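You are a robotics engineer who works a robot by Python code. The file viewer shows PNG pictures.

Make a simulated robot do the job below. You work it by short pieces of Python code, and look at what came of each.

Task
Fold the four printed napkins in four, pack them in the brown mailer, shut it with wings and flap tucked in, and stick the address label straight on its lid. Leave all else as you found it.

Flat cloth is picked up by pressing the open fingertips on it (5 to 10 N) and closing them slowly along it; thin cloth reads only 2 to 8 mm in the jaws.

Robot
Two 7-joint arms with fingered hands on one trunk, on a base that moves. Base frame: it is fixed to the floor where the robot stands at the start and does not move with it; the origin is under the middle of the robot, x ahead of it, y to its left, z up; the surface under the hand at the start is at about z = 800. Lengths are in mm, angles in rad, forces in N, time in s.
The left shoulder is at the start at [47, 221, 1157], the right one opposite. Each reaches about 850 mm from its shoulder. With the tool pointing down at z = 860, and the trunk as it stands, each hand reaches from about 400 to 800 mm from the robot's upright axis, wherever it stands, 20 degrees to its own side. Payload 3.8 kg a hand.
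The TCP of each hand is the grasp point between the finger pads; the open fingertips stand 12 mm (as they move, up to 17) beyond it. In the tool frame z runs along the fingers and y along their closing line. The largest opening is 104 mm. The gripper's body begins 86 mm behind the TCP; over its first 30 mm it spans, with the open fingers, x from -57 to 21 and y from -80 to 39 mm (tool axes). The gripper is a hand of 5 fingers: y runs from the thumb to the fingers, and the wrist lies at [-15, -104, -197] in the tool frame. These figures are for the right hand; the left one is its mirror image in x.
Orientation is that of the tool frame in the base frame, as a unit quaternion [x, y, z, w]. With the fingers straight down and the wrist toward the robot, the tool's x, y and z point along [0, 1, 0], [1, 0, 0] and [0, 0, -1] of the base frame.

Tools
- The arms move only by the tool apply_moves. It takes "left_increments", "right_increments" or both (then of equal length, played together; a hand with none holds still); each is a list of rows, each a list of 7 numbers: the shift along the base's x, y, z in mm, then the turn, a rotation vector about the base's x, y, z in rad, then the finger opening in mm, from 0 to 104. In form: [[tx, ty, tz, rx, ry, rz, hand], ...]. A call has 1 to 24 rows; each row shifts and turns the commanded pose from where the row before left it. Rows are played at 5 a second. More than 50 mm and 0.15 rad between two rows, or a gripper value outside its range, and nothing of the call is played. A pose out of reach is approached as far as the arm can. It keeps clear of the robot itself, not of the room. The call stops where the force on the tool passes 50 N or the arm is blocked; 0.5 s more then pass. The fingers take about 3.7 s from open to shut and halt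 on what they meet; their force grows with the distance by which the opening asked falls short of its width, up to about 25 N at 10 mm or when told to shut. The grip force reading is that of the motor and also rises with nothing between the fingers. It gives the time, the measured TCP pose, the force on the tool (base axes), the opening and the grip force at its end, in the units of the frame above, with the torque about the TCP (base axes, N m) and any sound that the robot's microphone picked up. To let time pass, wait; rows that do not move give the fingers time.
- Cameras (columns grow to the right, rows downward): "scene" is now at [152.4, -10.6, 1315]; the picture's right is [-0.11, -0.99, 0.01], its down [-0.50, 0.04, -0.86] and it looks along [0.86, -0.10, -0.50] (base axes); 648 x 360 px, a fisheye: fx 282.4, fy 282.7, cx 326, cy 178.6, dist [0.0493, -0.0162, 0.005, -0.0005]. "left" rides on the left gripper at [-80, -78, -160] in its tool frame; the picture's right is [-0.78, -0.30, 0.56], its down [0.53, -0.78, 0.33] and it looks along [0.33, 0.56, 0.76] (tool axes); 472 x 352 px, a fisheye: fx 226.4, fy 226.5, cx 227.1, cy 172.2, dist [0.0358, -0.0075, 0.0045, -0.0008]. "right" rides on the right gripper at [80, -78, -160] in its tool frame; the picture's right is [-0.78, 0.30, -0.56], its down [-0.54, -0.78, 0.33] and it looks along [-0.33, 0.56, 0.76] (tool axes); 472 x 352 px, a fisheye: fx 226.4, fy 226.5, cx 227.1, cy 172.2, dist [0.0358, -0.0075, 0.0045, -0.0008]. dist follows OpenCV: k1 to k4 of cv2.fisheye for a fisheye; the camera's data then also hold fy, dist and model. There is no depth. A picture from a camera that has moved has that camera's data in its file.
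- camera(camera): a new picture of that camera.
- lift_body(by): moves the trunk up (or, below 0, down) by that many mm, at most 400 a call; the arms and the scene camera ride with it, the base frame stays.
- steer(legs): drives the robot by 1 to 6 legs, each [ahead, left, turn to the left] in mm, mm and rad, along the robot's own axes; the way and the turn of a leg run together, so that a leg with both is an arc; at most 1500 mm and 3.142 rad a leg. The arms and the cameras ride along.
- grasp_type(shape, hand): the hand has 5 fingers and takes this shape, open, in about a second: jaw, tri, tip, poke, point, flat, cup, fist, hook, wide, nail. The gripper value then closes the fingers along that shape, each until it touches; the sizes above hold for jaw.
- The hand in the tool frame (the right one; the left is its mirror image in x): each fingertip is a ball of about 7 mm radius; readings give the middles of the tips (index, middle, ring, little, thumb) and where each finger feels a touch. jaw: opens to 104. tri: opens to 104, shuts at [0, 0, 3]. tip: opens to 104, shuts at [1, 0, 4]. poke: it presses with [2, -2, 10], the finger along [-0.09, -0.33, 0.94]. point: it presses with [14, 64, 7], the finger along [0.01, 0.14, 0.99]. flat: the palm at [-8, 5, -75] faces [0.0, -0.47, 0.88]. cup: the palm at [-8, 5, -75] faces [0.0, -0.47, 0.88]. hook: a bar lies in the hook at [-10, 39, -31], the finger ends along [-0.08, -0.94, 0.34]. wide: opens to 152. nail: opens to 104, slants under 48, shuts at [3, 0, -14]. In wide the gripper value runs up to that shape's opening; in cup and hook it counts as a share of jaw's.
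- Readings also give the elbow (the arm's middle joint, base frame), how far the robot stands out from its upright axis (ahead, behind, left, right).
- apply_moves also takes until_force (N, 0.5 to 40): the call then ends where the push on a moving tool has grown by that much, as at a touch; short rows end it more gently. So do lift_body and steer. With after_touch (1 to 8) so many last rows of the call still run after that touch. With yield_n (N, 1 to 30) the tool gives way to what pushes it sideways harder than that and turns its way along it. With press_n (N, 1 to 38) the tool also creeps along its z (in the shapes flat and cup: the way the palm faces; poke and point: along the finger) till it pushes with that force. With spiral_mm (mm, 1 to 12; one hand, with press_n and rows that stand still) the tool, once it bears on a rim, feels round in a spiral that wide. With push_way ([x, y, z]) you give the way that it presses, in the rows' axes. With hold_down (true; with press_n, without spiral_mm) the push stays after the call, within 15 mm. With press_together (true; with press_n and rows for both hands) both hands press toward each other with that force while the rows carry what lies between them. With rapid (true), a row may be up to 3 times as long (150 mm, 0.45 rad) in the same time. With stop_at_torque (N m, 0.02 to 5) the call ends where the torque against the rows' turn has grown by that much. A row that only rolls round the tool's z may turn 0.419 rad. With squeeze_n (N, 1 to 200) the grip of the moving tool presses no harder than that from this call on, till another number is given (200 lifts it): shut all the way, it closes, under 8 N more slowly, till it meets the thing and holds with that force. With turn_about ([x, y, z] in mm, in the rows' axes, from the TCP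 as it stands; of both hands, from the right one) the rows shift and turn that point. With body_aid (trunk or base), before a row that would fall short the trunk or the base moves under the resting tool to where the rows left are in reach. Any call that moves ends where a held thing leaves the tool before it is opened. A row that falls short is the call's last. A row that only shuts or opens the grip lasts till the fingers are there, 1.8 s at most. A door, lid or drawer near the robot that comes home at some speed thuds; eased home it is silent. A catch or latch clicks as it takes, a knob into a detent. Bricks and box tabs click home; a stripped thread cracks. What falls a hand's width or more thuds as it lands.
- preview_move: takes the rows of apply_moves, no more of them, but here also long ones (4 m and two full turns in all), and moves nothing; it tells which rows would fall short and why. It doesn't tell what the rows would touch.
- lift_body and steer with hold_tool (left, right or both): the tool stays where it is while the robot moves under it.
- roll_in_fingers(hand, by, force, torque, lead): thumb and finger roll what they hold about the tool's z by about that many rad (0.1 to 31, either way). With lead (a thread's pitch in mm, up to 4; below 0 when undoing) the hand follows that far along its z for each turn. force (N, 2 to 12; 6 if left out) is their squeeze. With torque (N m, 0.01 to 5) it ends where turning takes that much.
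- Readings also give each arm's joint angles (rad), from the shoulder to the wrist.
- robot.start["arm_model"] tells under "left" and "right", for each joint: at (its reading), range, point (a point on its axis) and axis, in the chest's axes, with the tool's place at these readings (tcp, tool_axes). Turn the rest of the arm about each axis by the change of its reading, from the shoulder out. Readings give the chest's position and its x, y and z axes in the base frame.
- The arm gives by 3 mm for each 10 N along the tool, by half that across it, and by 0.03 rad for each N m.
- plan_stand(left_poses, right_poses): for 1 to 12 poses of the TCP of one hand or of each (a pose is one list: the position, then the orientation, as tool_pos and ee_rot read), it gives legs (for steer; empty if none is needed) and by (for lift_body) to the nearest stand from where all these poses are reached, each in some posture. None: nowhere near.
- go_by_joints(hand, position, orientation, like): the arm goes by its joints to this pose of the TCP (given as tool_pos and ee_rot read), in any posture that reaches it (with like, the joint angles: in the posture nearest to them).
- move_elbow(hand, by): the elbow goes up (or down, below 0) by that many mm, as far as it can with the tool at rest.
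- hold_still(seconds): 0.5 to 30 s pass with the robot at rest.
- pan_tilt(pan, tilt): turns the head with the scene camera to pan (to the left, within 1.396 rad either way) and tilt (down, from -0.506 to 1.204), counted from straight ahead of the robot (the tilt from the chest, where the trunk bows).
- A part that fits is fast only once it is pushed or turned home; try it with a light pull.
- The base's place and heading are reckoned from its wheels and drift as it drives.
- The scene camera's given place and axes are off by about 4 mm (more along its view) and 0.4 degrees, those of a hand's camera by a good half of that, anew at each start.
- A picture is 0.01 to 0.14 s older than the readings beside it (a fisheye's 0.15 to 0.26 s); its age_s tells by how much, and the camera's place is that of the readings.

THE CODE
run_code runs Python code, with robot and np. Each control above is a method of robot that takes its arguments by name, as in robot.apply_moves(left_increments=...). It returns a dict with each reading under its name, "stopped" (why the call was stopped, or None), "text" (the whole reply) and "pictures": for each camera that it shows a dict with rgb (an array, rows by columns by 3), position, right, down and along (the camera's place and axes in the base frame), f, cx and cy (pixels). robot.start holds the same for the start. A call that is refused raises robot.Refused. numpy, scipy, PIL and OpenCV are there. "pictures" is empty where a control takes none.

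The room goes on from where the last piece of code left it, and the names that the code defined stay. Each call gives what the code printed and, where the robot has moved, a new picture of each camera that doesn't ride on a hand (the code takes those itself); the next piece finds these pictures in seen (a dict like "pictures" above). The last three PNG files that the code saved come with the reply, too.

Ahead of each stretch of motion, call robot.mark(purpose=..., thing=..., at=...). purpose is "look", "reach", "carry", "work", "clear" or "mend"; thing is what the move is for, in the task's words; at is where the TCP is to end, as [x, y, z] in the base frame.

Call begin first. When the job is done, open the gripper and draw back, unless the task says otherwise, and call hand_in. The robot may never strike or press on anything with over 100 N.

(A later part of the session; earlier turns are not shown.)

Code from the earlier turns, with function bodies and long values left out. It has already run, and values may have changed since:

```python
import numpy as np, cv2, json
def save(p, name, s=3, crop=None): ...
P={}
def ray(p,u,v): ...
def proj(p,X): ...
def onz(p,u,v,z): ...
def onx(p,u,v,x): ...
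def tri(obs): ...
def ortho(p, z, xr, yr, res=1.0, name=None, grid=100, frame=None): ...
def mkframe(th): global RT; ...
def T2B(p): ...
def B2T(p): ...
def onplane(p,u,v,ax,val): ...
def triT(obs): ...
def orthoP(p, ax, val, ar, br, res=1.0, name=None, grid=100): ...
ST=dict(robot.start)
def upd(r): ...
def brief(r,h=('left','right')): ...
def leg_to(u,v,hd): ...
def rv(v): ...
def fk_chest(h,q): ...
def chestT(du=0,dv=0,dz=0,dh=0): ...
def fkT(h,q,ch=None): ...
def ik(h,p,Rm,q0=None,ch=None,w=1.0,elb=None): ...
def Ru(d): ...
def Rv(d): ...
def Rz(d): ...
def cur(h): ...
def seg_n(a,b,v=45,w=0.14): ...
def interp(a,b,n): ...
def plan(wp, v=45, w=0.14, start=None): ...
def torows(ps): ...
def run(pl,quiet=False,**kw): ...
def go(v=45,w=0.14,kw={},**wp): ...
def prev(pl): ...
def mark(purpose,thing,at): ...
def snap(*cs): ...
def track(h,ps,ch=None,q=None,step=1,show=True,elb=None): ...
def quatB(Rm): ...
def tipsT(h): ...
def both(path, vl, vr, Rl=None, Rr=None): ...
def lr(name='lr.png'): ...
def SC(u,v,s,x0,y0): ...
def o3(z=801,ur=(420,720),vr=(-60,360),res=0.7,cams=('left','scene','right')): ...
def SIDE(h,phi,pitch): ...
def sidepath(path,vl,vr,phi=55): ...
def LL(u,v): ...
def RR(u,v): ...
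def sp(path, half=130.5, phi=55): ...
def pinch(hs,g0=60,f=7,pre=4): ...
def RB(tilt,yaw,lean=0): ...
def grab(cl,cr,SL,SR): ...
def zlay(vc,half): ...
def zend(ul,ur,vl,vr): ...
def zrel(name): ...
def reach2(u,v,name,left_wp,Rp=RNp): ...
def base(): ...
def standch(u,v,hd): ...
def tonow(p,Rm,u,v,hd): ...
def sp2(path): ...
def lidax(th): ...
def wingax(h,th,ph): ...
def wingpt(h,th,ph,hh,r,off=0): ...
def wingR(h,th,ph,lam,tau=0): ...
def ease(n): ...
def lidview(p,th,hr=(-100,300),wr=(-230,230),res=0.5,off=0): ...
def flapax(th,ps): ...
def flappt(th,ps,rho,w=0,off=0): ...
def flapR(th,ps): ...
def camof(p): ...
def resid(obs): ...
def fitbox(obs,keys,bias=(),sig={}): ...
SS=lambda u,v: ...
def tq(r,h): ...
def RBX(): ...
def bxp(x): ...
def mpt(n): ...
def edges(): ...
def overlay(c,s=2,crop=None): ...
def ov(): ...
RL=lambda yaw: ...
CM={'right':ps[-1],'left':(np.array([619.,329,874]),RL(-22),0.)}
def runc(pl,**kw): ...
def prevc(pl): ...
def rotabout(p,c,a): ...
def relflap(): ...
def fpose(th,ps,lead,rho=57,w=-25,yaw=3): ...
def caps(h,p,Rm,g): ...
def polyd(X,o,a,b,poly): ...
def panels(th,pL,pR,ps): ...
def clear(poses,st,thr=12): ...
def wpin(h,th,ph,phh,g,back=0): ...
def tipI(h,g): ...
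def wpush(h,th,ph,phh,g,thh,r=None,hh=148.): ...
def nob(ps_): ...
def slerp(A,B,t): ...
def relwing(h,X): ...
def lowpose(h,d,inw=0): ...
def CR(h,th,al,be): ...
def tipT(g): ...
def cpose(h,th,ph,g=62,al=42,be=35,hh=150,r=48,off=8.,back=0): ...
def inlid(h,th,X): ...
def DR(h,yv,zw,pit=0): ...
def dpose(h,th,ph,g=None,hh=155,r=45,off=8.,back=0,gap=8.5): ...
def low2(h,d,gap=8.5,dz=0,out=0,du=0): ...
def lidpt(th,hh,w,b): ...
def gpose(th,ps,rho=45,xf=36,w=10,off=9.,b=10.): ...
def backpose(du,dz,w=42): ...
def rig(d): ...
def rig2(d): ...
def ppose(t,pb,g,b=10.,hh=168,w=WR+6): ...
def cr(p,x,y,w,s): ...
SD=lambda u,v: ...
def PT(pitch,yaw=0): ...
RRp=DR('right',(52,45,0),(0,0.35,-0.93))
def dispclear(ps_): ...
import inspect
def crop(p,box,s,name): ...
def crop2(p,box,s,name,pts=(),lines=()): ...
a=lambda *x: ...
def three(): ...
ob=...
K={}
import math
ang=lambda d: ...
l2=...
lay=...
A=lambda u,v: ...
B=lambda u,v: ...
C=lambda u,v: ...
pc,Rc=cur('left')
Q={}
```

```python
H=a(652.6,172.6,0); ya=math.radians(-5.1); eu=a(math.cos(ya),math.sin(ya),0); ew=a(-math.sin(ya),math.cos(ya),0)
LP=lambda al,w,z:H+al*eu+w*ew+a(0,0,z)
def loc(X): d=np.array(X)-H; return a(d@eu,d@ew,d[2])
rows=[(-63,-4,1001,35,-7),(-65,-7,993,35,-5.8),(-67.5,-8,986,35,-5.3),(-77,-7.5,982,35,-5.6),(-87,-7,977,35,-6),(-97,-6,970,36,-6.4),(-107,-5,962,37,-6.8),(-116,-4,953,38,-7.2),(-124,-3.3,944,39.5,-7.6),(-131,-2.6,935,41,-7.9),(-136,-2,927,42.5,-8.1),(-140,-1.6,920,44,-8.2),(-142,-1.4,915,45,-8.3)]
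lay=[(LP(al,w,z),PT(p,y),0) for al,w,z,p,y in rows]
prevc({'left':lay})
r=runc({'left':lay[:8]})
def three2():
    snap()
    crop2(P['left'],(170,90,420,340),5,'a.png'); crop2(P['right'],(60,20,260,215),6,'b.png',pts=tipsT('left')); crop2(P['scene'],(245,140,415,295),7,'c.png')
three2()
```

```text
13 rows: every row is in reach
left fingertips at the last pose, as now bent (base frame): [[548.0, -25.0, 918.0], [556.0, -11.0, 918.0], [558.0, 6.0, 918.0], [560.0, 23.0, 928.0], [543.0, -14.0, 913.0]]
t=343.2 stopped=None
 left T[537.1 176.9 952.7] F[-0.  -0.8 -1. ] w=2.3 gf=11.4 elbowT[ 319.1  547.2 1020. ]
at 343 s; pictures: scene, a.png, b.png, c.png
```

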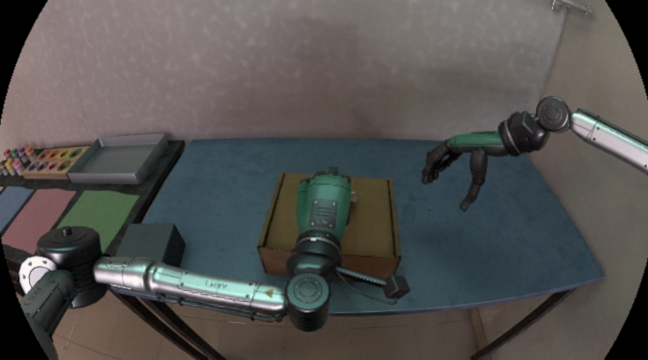

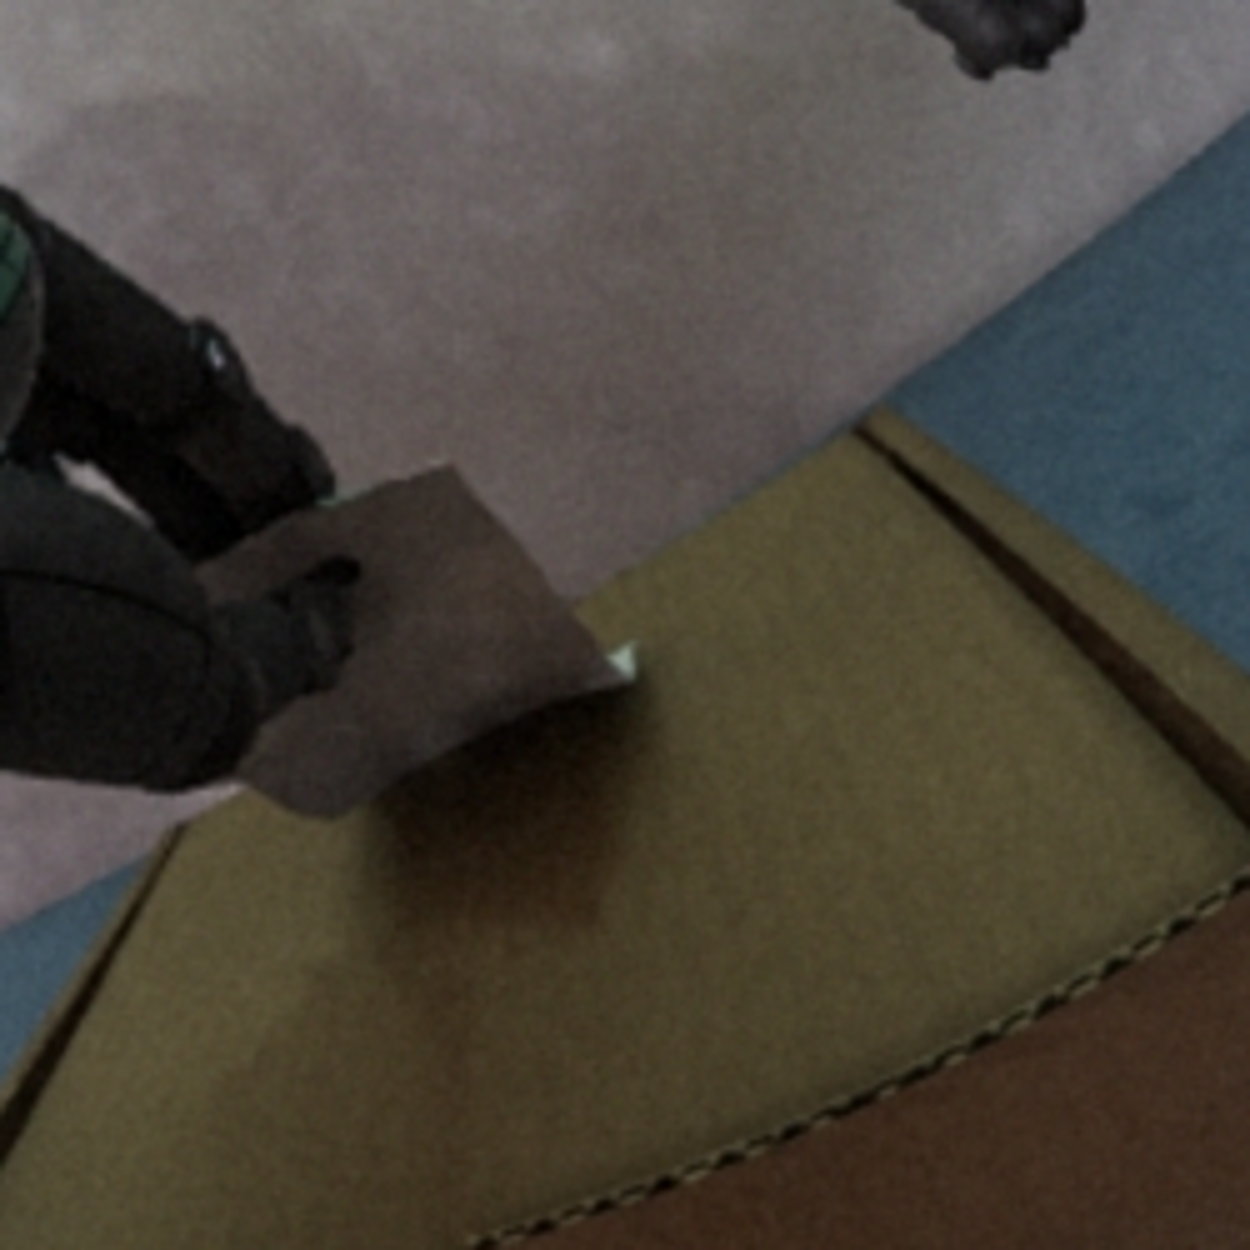

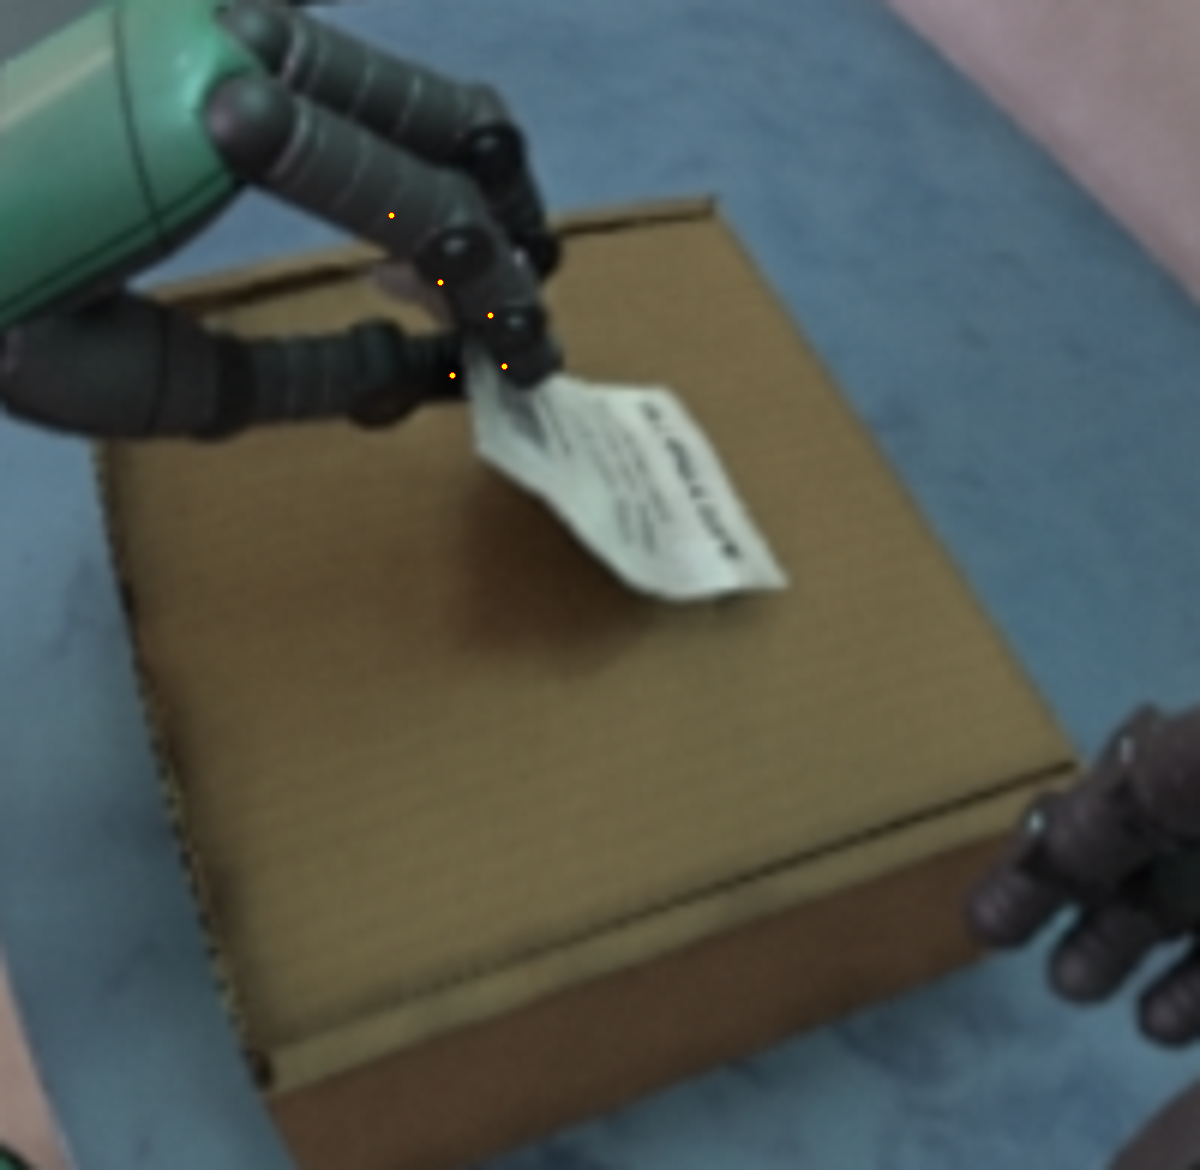

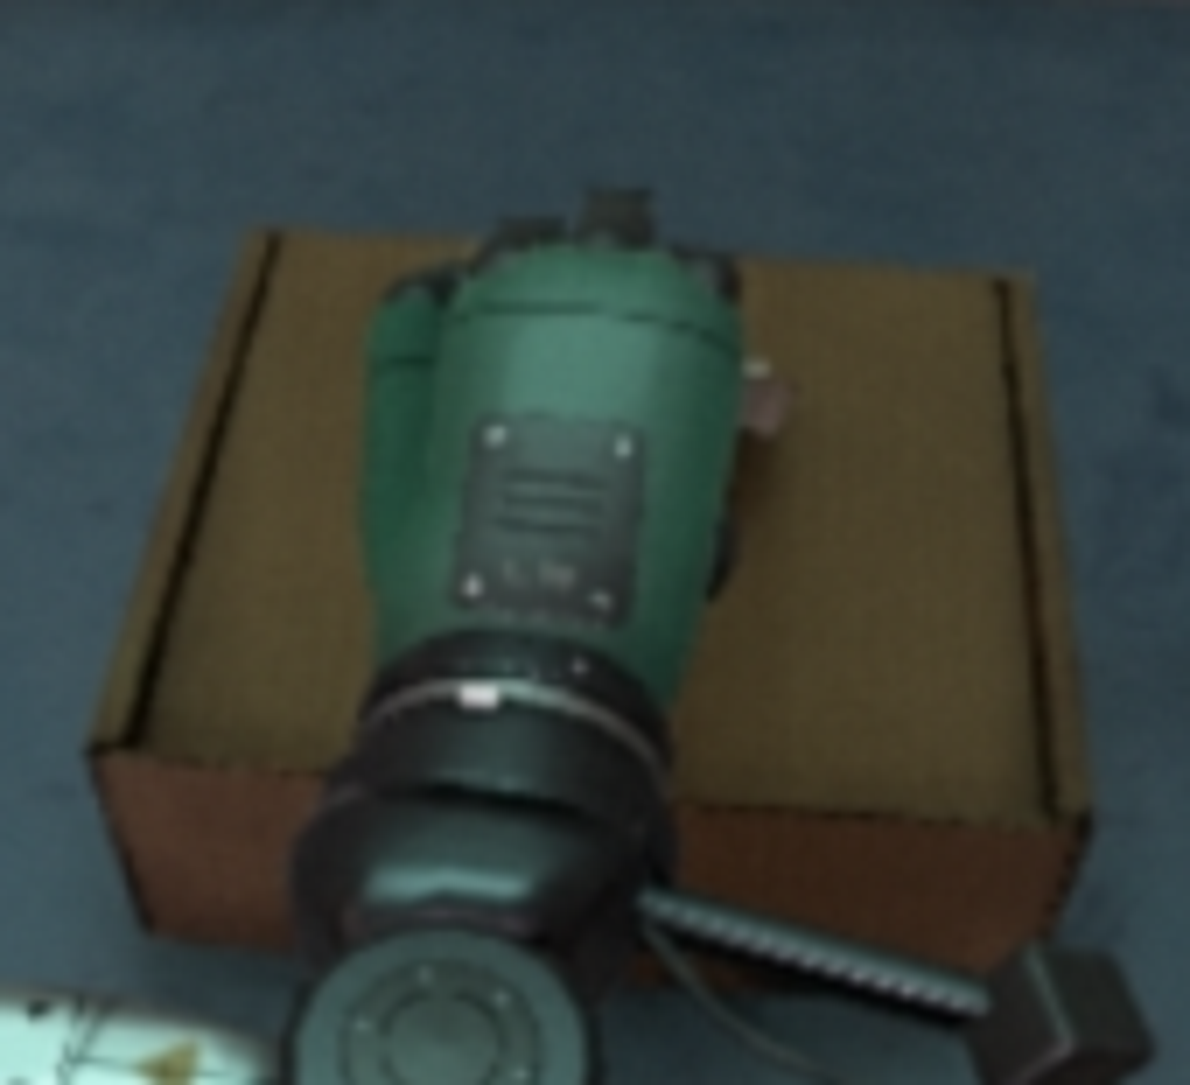

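```python
A=lambda u,v:(P['left'],170+u/5-0.5,90+v/5-0.5)
B=lambda u,v:(P['right'],60+u/6-0.5,20+v/6-0.5)
for z in (895,897):
    l=onplane(*B(714,215),2,z); rr=onplane(*B(1068,758),2,z)
    tl=onplane(*B(668,388),2,z+.5); tr=onplane(*B(790,587),2,z+.5)
    print(z,'lid',loc(l),loc(rr),ang(l-rr)-90,'tail',loc(tl),loc(tr),ang(tl-tr)-90,np.linalg.norm(tl-tr))
X,e=triT([A(637,642),B(790,587)]); print('tailR',loc(X),e)
X,e=triT([A(452,463),B(478,452)]); print('frontR',loc(X),e)
print('TCP',loc(cur('left')[0]))
crop2(P['right'],(110,50,210,140),11,'b.png')
```

```text
895 lid [  3.8 115.3 895. ] [   3.6 -108.   895. ] -5.149406642630055 tail [-42.3  36.9 895.5] [-40.2 -40.  895.5] -3.5635623852086695 76.96739453686432
897 lid [  2.3 112.6 897. ] [   2.1 -108.9  897. ] -5.149406642630069 tail [-43.4  34.8 897.5] [-41.3 -41.5 897.5] -3.563562385208698 76.35337463629102
tailR [-37.8 -37.4 890.4] [0.9 0.9]
frontR [-122.2  -43.   964.4] [0.4 0.4]
TCP [-115.4   -6.   952.7]
at 343 s; pictures: b.png
```

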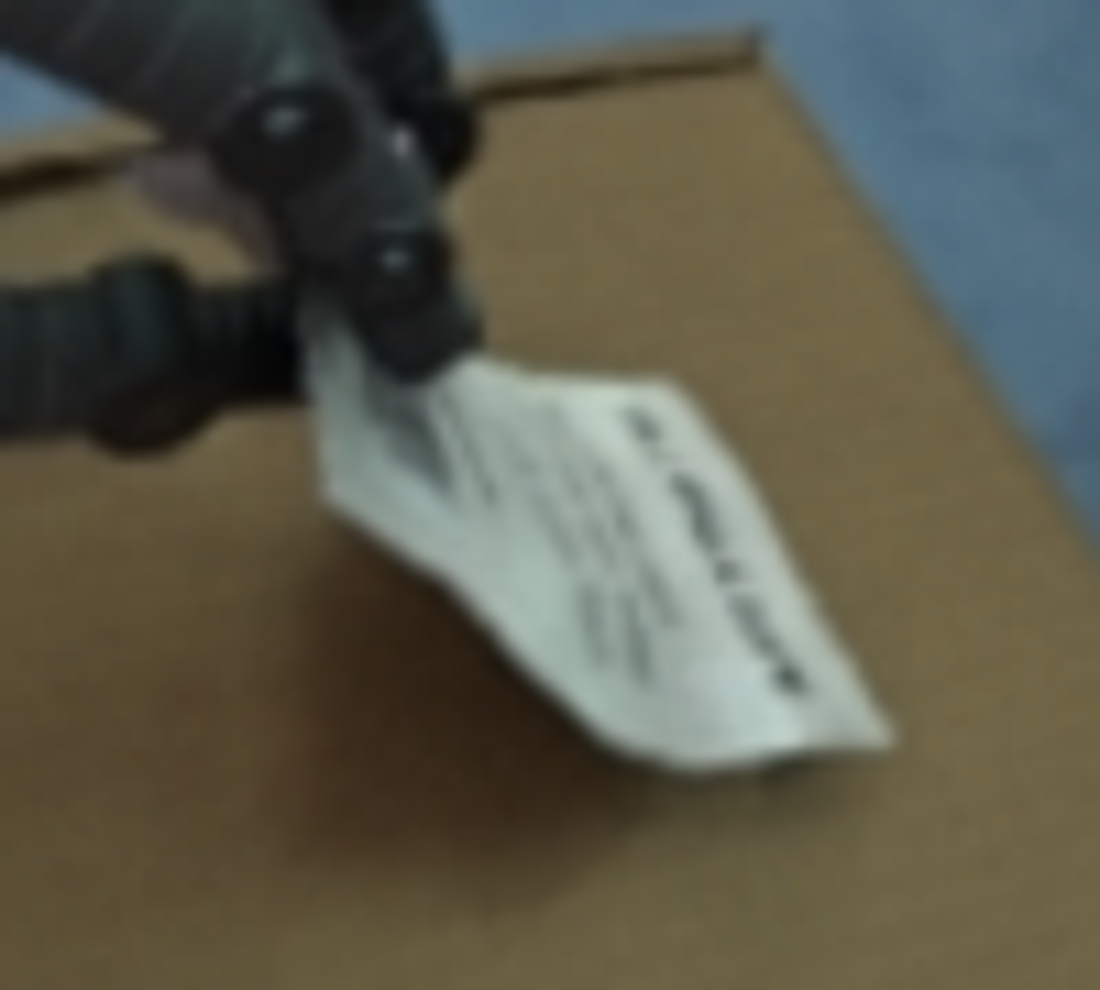

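```python
rows=[(-124,-2.5,944,39.5,-7.7),(-131,-1,935,41,-8.1),(-136.5,0.3,927,42.5,-8.4),(-141,1.2,920,44,-8.6),(-143.5,1.5,914,45,-8.7)]
lay=[(LP(al,w,z),PT(p,y),0) for al,w,z,p,y in rows]
r=runc({'left':lay})
three2(); crop2(P['right'],(110,60,210,150),11,'c.png')
print(loc(cur('left')[0]))
```

```text
t=344.6 stopped=None
 left T[510.2 185.5 914. ] F[ 0.2 -0.3 -0.8] w=2.3 gf=12.0 elbowT[ 306.7  559.6 1013. ]
[-143.     0.2  914. ]
at 345 s; pictures: scene, a.png, b.png, c.png
```

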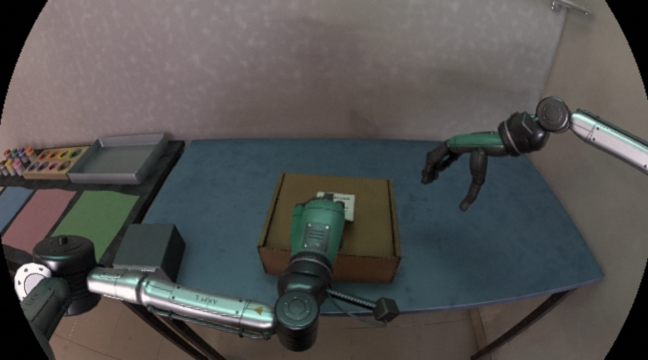

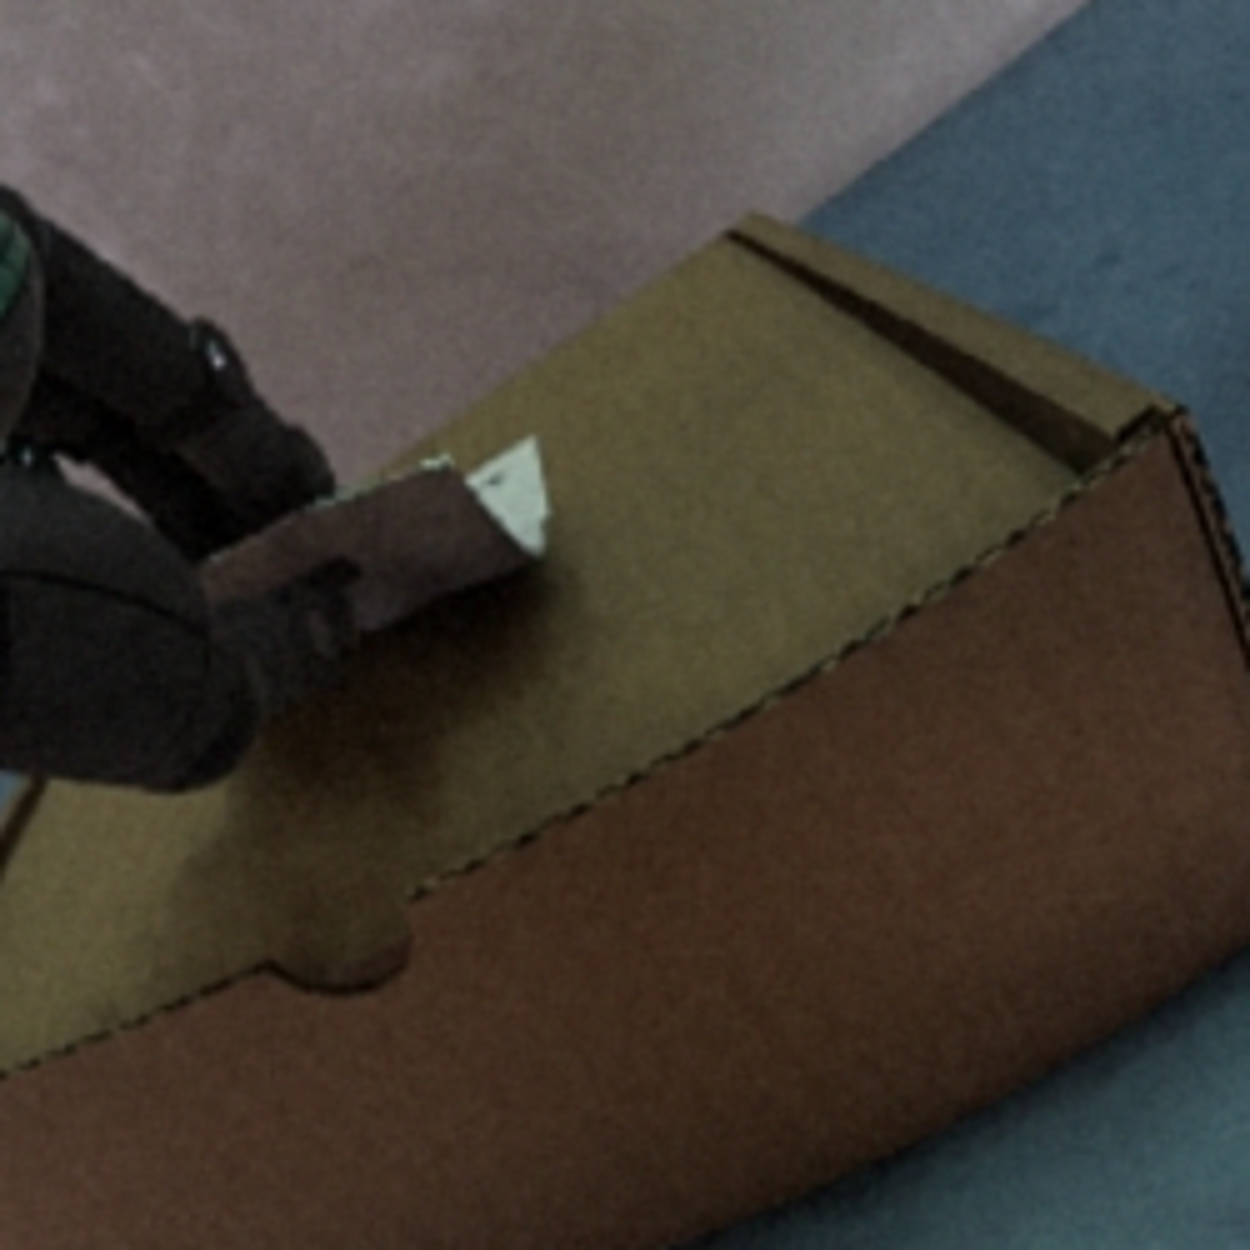

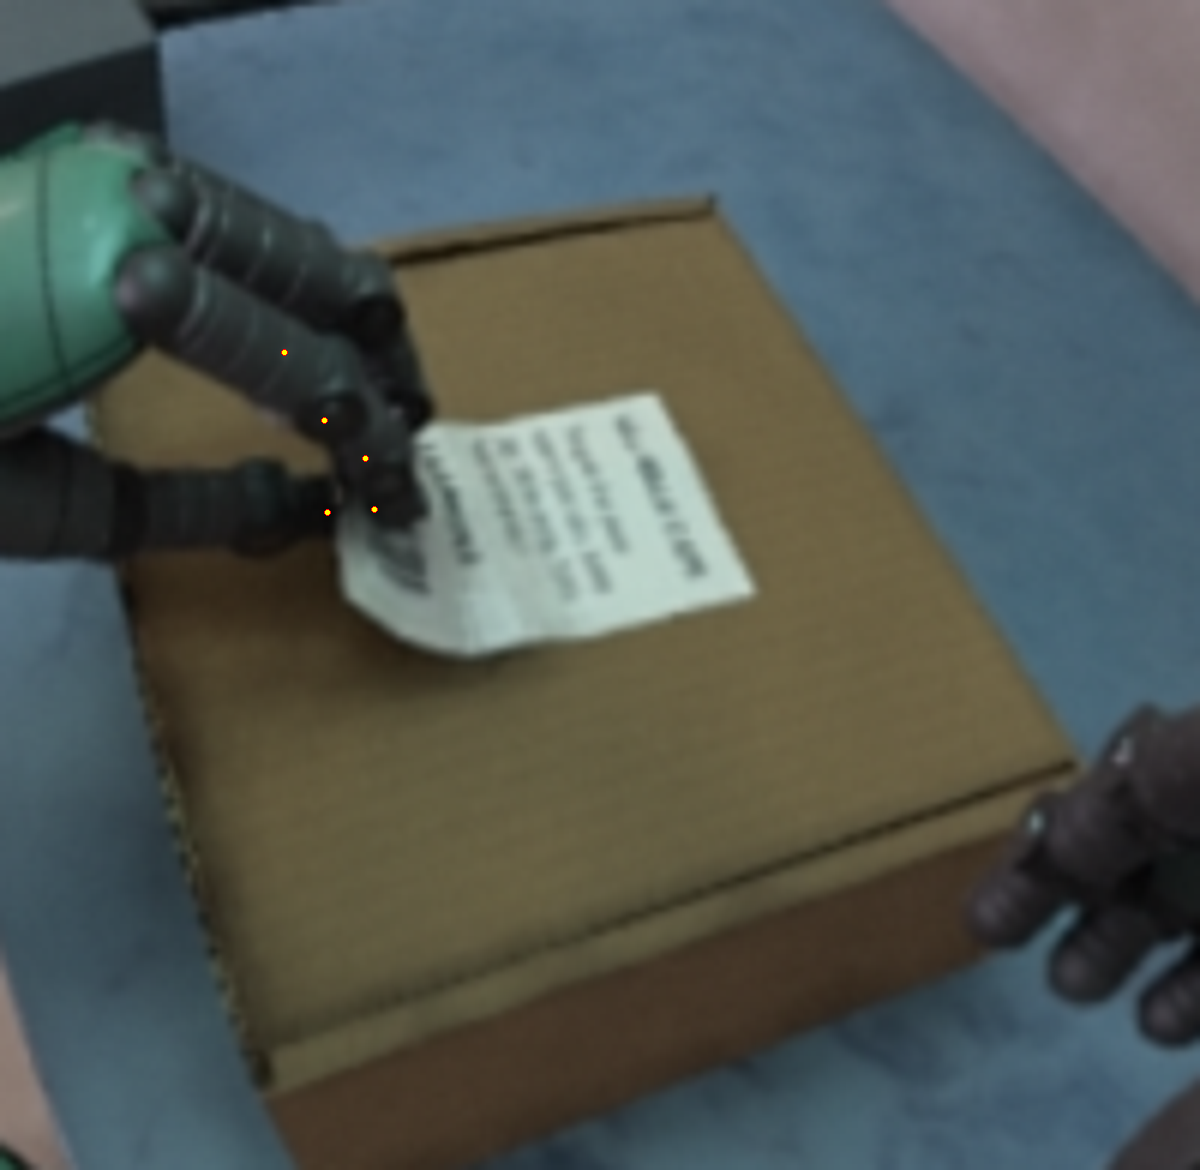

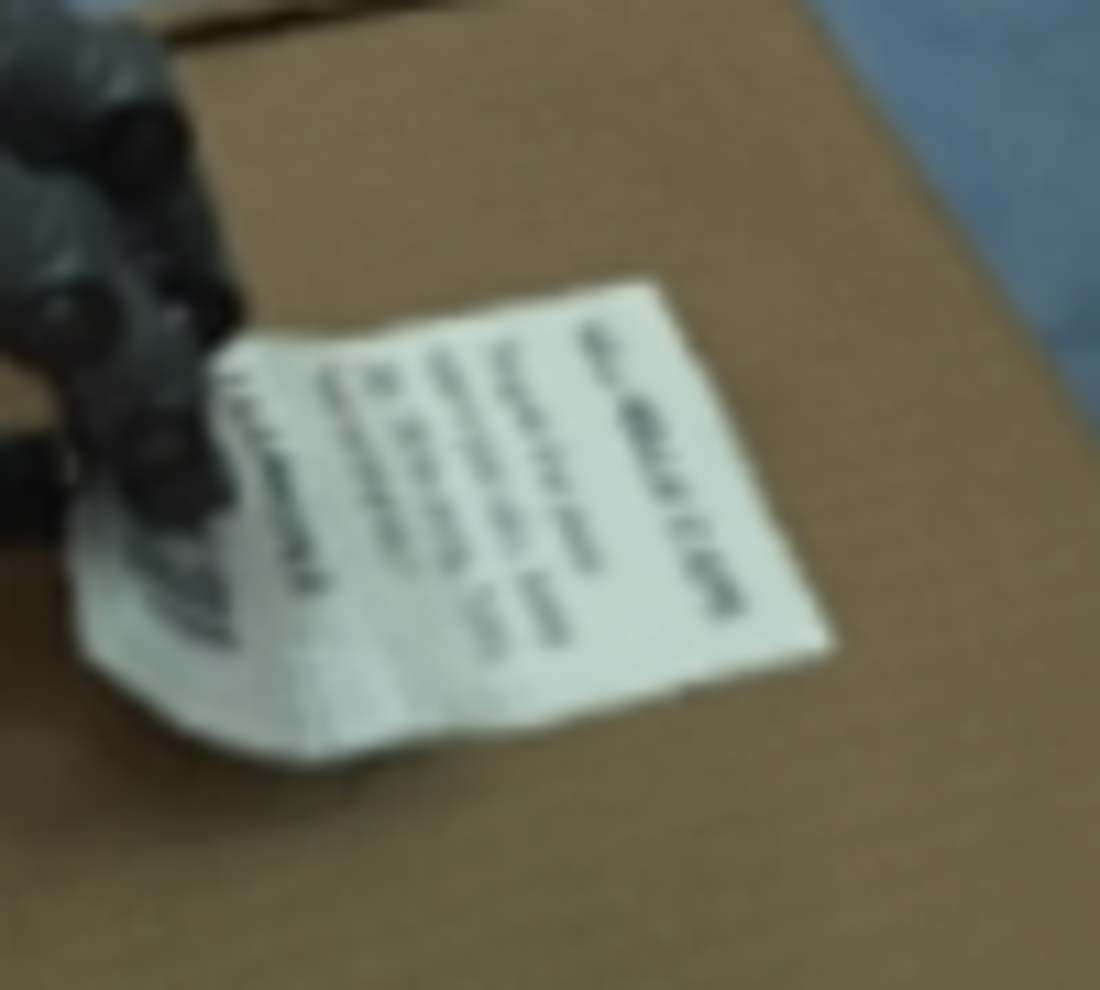

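```python
D=lambda u,v:(P['right'],110+u/11-0.5,60+v/11-0.5)
for z in (891,893,895):
    tl=onplane(*D(655,280),2,z); tr=onplane(*D(838,652),2,z); ml=onplane(*D(370,335),2,z-1.5); mr=onplane(*D(530,725),2,z-1.5)
    print(z,'tail',loc(tl),loc(tr),'w',round(np.linalg.norm(tl-tr),1),'yaw edge',round(ang(tl-tr)-90,1),'left',round(ang(tl-ml),1),'right',round(ang(tr-mr),1))
X,e=triT([A(535,435),D(838,652)]); print('tailR',loc(X),e)
X,e=triT([A(450,463),D(85,650)]); print('frontR',loc(X),e)
X,e=triT([A(540,558),D(310,768)]); print('midR',loc(X),e)
X,e=triT([A(1183,412),B(258,1088)]); print('FrimR',loc(X),e)
X,e=triT([A(757,212),B(1085,778)]); print('BrimR',loc(X),e)
E=lambda u,v:(P['scene'],300+u/14-0.5,175+v/14-0.5)
crop2(P['scene'],(300,175,375,240),14,'c.png')
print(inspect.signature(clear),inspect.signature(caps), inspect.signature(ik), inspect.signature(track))
print(CM['right'], RRp)
```

```text
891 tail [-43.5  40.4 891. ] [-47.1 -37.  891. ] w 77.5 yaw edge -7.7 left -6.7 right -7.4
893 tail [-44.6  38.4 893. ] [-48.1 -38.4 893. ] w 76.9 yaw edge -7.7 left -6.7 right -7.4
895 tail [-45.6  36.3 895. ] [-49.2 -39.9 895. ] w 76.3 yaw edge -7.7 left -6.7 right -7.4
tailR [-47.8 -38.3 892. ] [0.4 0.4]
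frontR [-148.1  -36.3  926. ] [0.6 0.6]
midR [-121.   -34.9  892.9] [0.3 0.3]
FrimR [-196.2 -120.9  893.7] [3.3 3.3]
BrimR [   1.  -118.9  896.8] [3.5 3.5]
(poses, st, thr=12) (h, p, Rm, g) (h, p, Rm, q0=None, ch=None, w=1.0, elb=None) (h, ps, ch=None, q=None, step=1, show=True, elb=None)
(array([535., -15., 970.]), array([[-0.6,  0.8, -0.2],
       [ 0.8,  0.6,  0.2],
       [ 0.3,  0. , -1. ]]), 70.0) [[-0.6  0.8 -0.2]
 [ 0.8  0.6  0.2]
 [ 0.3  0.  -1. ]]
at 345 s; pictures: c.png
```

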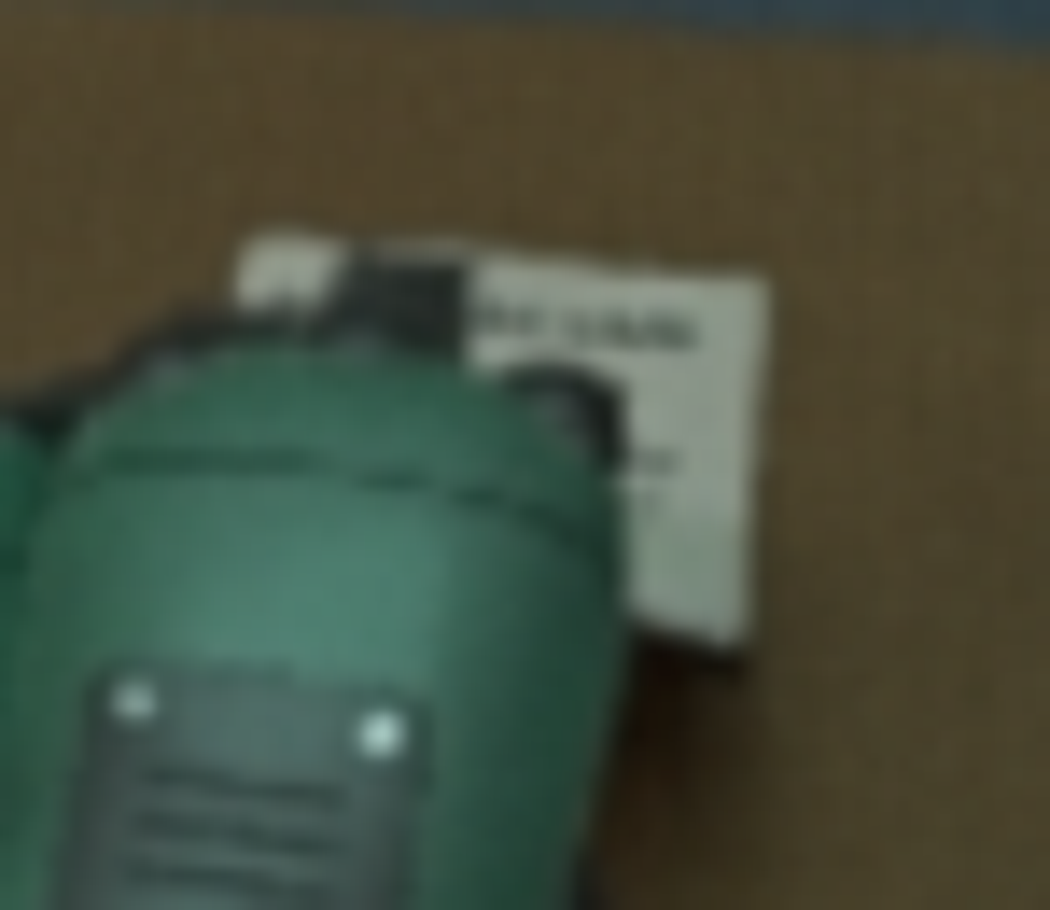

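```python
E=lambda u,v:(P['scene'],300+u/14-0.5,175+v/14-0.5)
tl=onplane(*E(243,236),2,894); tr=onplane(*E(770,281),2,894); mr=onplane(*E(750,600),2,893)
print('scene',ang(tl-tr)-90,ang(tr-mr),loc(tl),loc(tr))
Ry=lambda d:rv(a(0,math.radians(d),0))
RP=PT(90,85)@Ry(4)
print(RP)
pL0,RL0,_=CM['left']
n=12
pR0,RR0,_=CM['right']; l0=loc(pR0); print(l0)
ss=[0.03,0.09,0.18,0.29,0.41,0.54,0.66,0.77,0.86,0.93,0.98,1.0]
def bez(p0,p1,p2,s): return (1-s)**2*p0+2*s*(1-s)*p1+s*s*p2
rr=[(LP(*bez(l0,a(-78,-5,975),a(-79,3,918),s)),slerp(RR0,RP,min(1,s*1.12)),70+(46-70)*s) for s in ss]
ll=[(pL0,PT(45,-8.7+2.3*min(1,(i+1)/4)),0) for i in range(n)]
plP={'left':ll,'right':rr}
prevc(plP)
for q in rr: print(np.round(loc(q[0])))
try:
    print(clear({'left':[CM['left']]+ll,'right':[CM['right']]+rr},ST))
except Exception as e: print('clear err',repr(e))
print(caps('right',*rr[-1]))
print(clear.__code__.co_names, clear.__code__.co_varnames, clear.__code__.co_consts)
```

```text
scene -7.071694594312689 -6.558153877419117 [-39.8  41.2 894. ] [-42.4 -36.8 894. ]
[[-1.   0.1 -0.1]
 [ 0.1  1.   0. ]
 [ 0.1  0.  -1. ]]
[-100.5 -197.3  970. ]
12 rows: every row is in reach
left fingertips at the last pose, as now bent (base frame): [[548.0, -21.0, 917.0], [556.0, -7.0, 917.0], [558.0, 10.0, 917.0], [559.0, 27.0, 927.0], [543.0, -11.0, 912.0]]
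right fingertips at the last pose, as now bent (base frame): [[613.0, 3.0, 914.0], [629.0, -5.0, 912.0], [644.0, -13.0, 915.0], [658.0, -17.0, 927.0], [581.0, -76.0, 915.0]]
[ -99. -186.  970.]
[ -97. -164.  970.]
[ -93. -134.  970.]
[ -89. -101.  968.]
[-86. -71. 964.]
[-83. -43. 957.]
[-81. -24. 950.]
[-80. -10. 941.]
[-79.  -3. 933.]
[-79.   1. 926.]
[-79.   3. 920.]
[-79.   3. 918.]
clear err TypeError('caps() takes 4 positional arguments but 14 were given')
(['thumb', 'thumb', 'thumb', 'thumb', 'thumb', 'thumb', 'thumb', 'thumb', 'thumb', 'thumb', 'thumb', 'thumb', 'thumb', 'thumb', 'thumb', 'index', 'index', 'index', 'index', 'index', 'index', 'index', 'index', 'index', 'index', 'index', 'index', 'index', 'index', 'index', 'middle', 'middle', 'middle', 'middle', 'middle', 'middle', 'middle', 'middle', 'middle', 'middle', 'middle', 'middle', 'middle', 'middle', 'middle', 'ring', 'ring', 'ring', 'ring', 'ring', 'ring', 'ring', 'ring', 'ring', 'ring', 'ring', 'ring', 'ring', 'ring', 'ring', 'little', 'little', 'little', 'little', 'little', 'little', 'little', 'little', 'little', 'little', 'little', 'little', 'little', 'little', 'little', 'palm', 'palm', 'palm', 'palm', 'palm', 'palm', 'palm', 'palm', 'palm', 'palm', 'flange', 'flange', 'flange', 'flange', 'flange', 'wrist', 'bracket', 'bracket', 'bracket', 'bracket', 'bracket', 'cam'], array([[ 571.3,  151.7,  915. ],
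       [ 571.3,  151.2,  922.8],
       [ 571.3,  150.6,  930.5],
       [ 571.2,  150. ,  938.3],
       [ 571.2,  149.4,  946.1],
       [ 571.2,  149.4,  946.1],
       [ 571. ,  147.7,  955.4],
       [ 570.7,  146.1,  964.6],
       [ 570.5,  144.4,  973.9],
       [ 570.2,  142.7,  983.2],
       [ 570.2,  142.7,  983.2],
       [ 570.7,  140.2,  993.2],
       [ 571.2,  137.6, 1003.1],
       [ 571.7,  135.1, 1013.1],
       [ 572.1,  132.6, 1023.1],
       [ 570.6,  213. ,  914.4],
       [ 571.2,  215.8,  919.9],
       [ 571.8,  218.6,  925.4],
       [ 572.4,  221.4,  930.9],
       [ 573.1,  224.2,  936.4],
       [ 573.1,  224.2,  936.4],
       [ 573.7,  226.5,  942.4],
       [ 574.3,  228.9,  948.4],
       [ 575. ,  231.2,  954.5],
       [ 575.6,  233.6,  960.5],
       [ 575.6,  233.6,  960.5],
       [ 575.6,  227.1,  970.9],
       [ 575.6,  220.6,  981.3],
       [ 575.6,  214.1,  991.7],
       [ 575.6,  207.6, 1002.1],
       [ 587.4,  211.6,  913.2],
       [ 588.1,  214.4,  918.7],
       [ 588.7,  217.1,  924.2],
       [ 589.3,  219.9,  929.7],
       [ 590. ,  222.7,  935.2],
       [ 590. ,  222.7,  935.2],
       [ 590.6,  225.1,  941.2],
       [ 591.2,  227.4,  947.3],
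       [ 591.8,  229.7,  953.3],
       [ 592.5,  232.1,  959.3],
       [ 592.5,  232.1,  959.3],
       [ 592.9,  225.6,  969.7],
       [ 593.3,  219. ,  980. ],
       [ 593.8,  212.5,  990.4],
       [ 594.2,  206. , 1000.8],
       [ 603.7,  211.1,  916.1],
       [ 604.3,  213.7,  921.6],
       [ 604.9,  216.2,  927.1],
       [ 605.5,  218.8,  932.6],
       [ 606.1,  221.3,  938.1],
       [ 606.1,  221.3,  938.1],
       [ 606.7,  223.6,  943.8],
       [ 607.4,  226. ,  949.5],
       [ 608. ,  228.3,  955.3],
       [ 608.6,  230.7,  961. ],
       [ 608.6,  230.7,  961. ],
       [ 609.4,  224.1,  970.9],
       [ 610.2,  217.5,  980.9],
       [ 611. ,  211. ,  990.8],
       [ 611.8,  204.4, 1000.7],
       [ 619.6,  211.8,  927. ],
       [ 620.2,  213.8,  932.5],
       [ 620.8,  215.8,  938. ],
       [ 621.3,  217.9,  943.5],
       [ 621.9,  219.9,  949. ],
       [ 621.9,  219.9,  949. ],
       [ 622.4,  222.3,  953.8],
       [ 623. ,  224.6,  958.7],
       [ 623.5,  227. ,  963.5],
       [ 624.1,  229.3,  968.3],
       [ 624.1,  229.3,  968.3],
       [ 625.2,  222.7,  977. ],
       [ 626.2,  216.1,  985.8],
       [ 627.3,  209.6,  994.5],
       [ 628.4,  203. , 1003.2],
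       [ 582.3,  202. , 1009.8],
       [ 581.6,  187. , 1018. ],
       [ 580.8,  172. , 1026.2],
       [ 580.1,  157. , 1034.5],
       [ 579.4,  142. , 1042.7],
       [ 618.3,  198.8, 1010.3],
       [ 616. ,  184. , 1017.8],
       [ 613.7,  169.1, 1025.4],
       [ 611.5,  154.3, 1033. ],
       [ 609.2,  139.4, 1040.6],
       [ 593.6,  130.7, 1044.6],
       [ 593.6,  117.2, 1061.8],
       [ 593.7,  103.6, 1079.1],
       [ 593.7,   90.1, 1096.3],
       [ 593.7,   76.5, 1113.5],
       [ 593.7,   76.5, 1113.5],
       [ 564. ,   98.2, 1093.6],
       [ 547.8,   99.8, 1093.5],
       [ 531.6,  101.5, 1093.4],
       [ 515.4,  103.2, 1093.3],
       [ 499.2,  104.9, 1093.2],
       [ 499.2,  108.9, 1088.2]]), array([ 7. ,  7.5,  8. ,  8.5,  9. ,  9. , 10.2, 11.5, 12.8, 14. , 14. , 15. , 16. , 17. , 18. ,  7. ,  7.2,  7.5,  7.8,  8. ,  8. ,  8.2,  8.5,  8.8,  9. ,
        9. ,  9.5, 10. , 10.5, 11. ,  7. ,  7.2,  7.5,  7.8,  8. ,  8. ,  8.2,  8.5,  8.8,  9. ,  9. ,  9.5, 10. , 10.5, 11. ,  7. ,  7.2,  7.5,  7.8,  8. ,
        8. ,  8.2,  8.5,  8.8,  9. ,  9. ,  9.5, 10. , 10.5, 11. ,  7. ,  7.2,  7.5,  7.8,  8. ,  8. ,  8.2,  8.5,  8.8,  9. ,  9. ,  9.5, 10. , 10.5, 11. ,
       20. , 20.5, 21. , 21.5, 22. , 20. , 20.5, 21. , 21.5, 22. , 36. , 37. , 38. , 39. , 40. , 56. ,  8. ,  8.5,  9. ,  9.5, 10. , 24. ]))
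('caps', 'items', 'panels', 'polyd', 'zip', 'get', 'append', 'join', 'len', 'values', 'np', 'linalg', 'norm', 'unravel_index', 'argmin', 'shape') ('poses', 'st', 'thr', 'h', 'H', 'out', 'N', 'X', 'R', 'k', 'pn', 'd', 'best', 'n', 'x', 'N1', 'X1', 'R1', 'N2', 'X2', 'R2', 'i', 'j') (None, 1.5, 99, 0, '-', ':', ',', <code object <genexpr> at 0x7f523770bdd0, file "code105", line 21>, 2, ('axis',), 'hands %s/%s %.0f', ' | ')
at 345 s; pictures: scene
```

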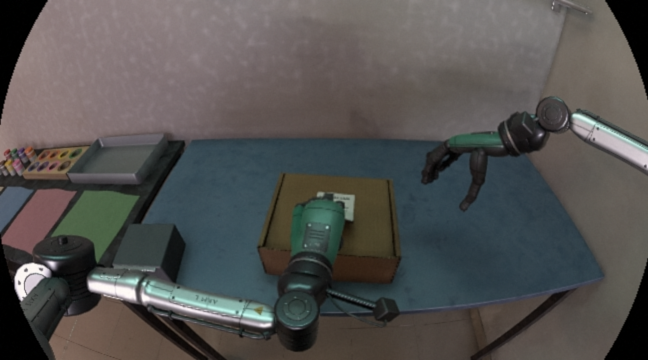

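```python
def gap(pl,pr):
    N1,X1,R1=caps('left',*pl); N2,X2,R2=caps('right',*pr)
    d=np.linalg.norm(X1[:,None]-X2[None],axis=2)-R1[:,None]-R2[None]
    i,j=np.unravel_index(d.argmin(),d.shape); return N1[i],N2[j],round(d.min(),1)
for l_,r_ in zip(ll,rr): print(gap(l_,r_))
print(gap(ll[-1],(LP(-79,3,902),RP,46)))
```

```text
('index', 'index', np.float64(149.3))
('index', 'index', np.float64(129.2))
('index', 'index', np.float64(103.0))
('index', 'index', np.float64(77.6))
('index', 'index', np.float64(59.1))
('index', 'index', np.float64(49.8))
('middle', 'index', np.float64(45.7))
('middle', 'index', np.float64(42.8))
('ring', 'index', np.float64(39.6))
('ring', 'index', np.float64(38.1))
('ring', 'index', np.float64(38.2))
('ring', 'index', np.float64(38.4))
('ring', 'index', np.float64(40.1))
at 345 s; pictures: none, as the robot has not moved
```

```python
mark('reach','address label',tuple(LP(-79,3,903)))
r=runc(plP)
snap()
crop2(P['left'],(170,90,420,340),5,'a.png'); save(P['right'],'b.png',3); crop2(P['scene'],(245,140,415,295),7,'c.png')
print([loc(t) for t in tipsT('right')])
```

```text
t=347.4 stopped=None
 left T[510.5 185.3 913.9] F[ 0.1 -0.6 -0.9] w=2.6 gf=12.3 elbowT[ 308.5  552.8 1008.9]
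 right T[573.1 183.  917.5] F[-0.2  0.2  0.2] w=46.5 gf=0.0 elbowT[ 358.8 -144.5 1172. ]
[array([-86.5,  33.5, 914. ]), array([-69.3,  33.2, 913.1]), array([-52.5,  33.7, 915. ]), array([-37.7,  36.7, 926.6]), array([-80.5, -27.8, 914.6])]
at 347 s; pictures: scene, a.png, b.png, c.png
```

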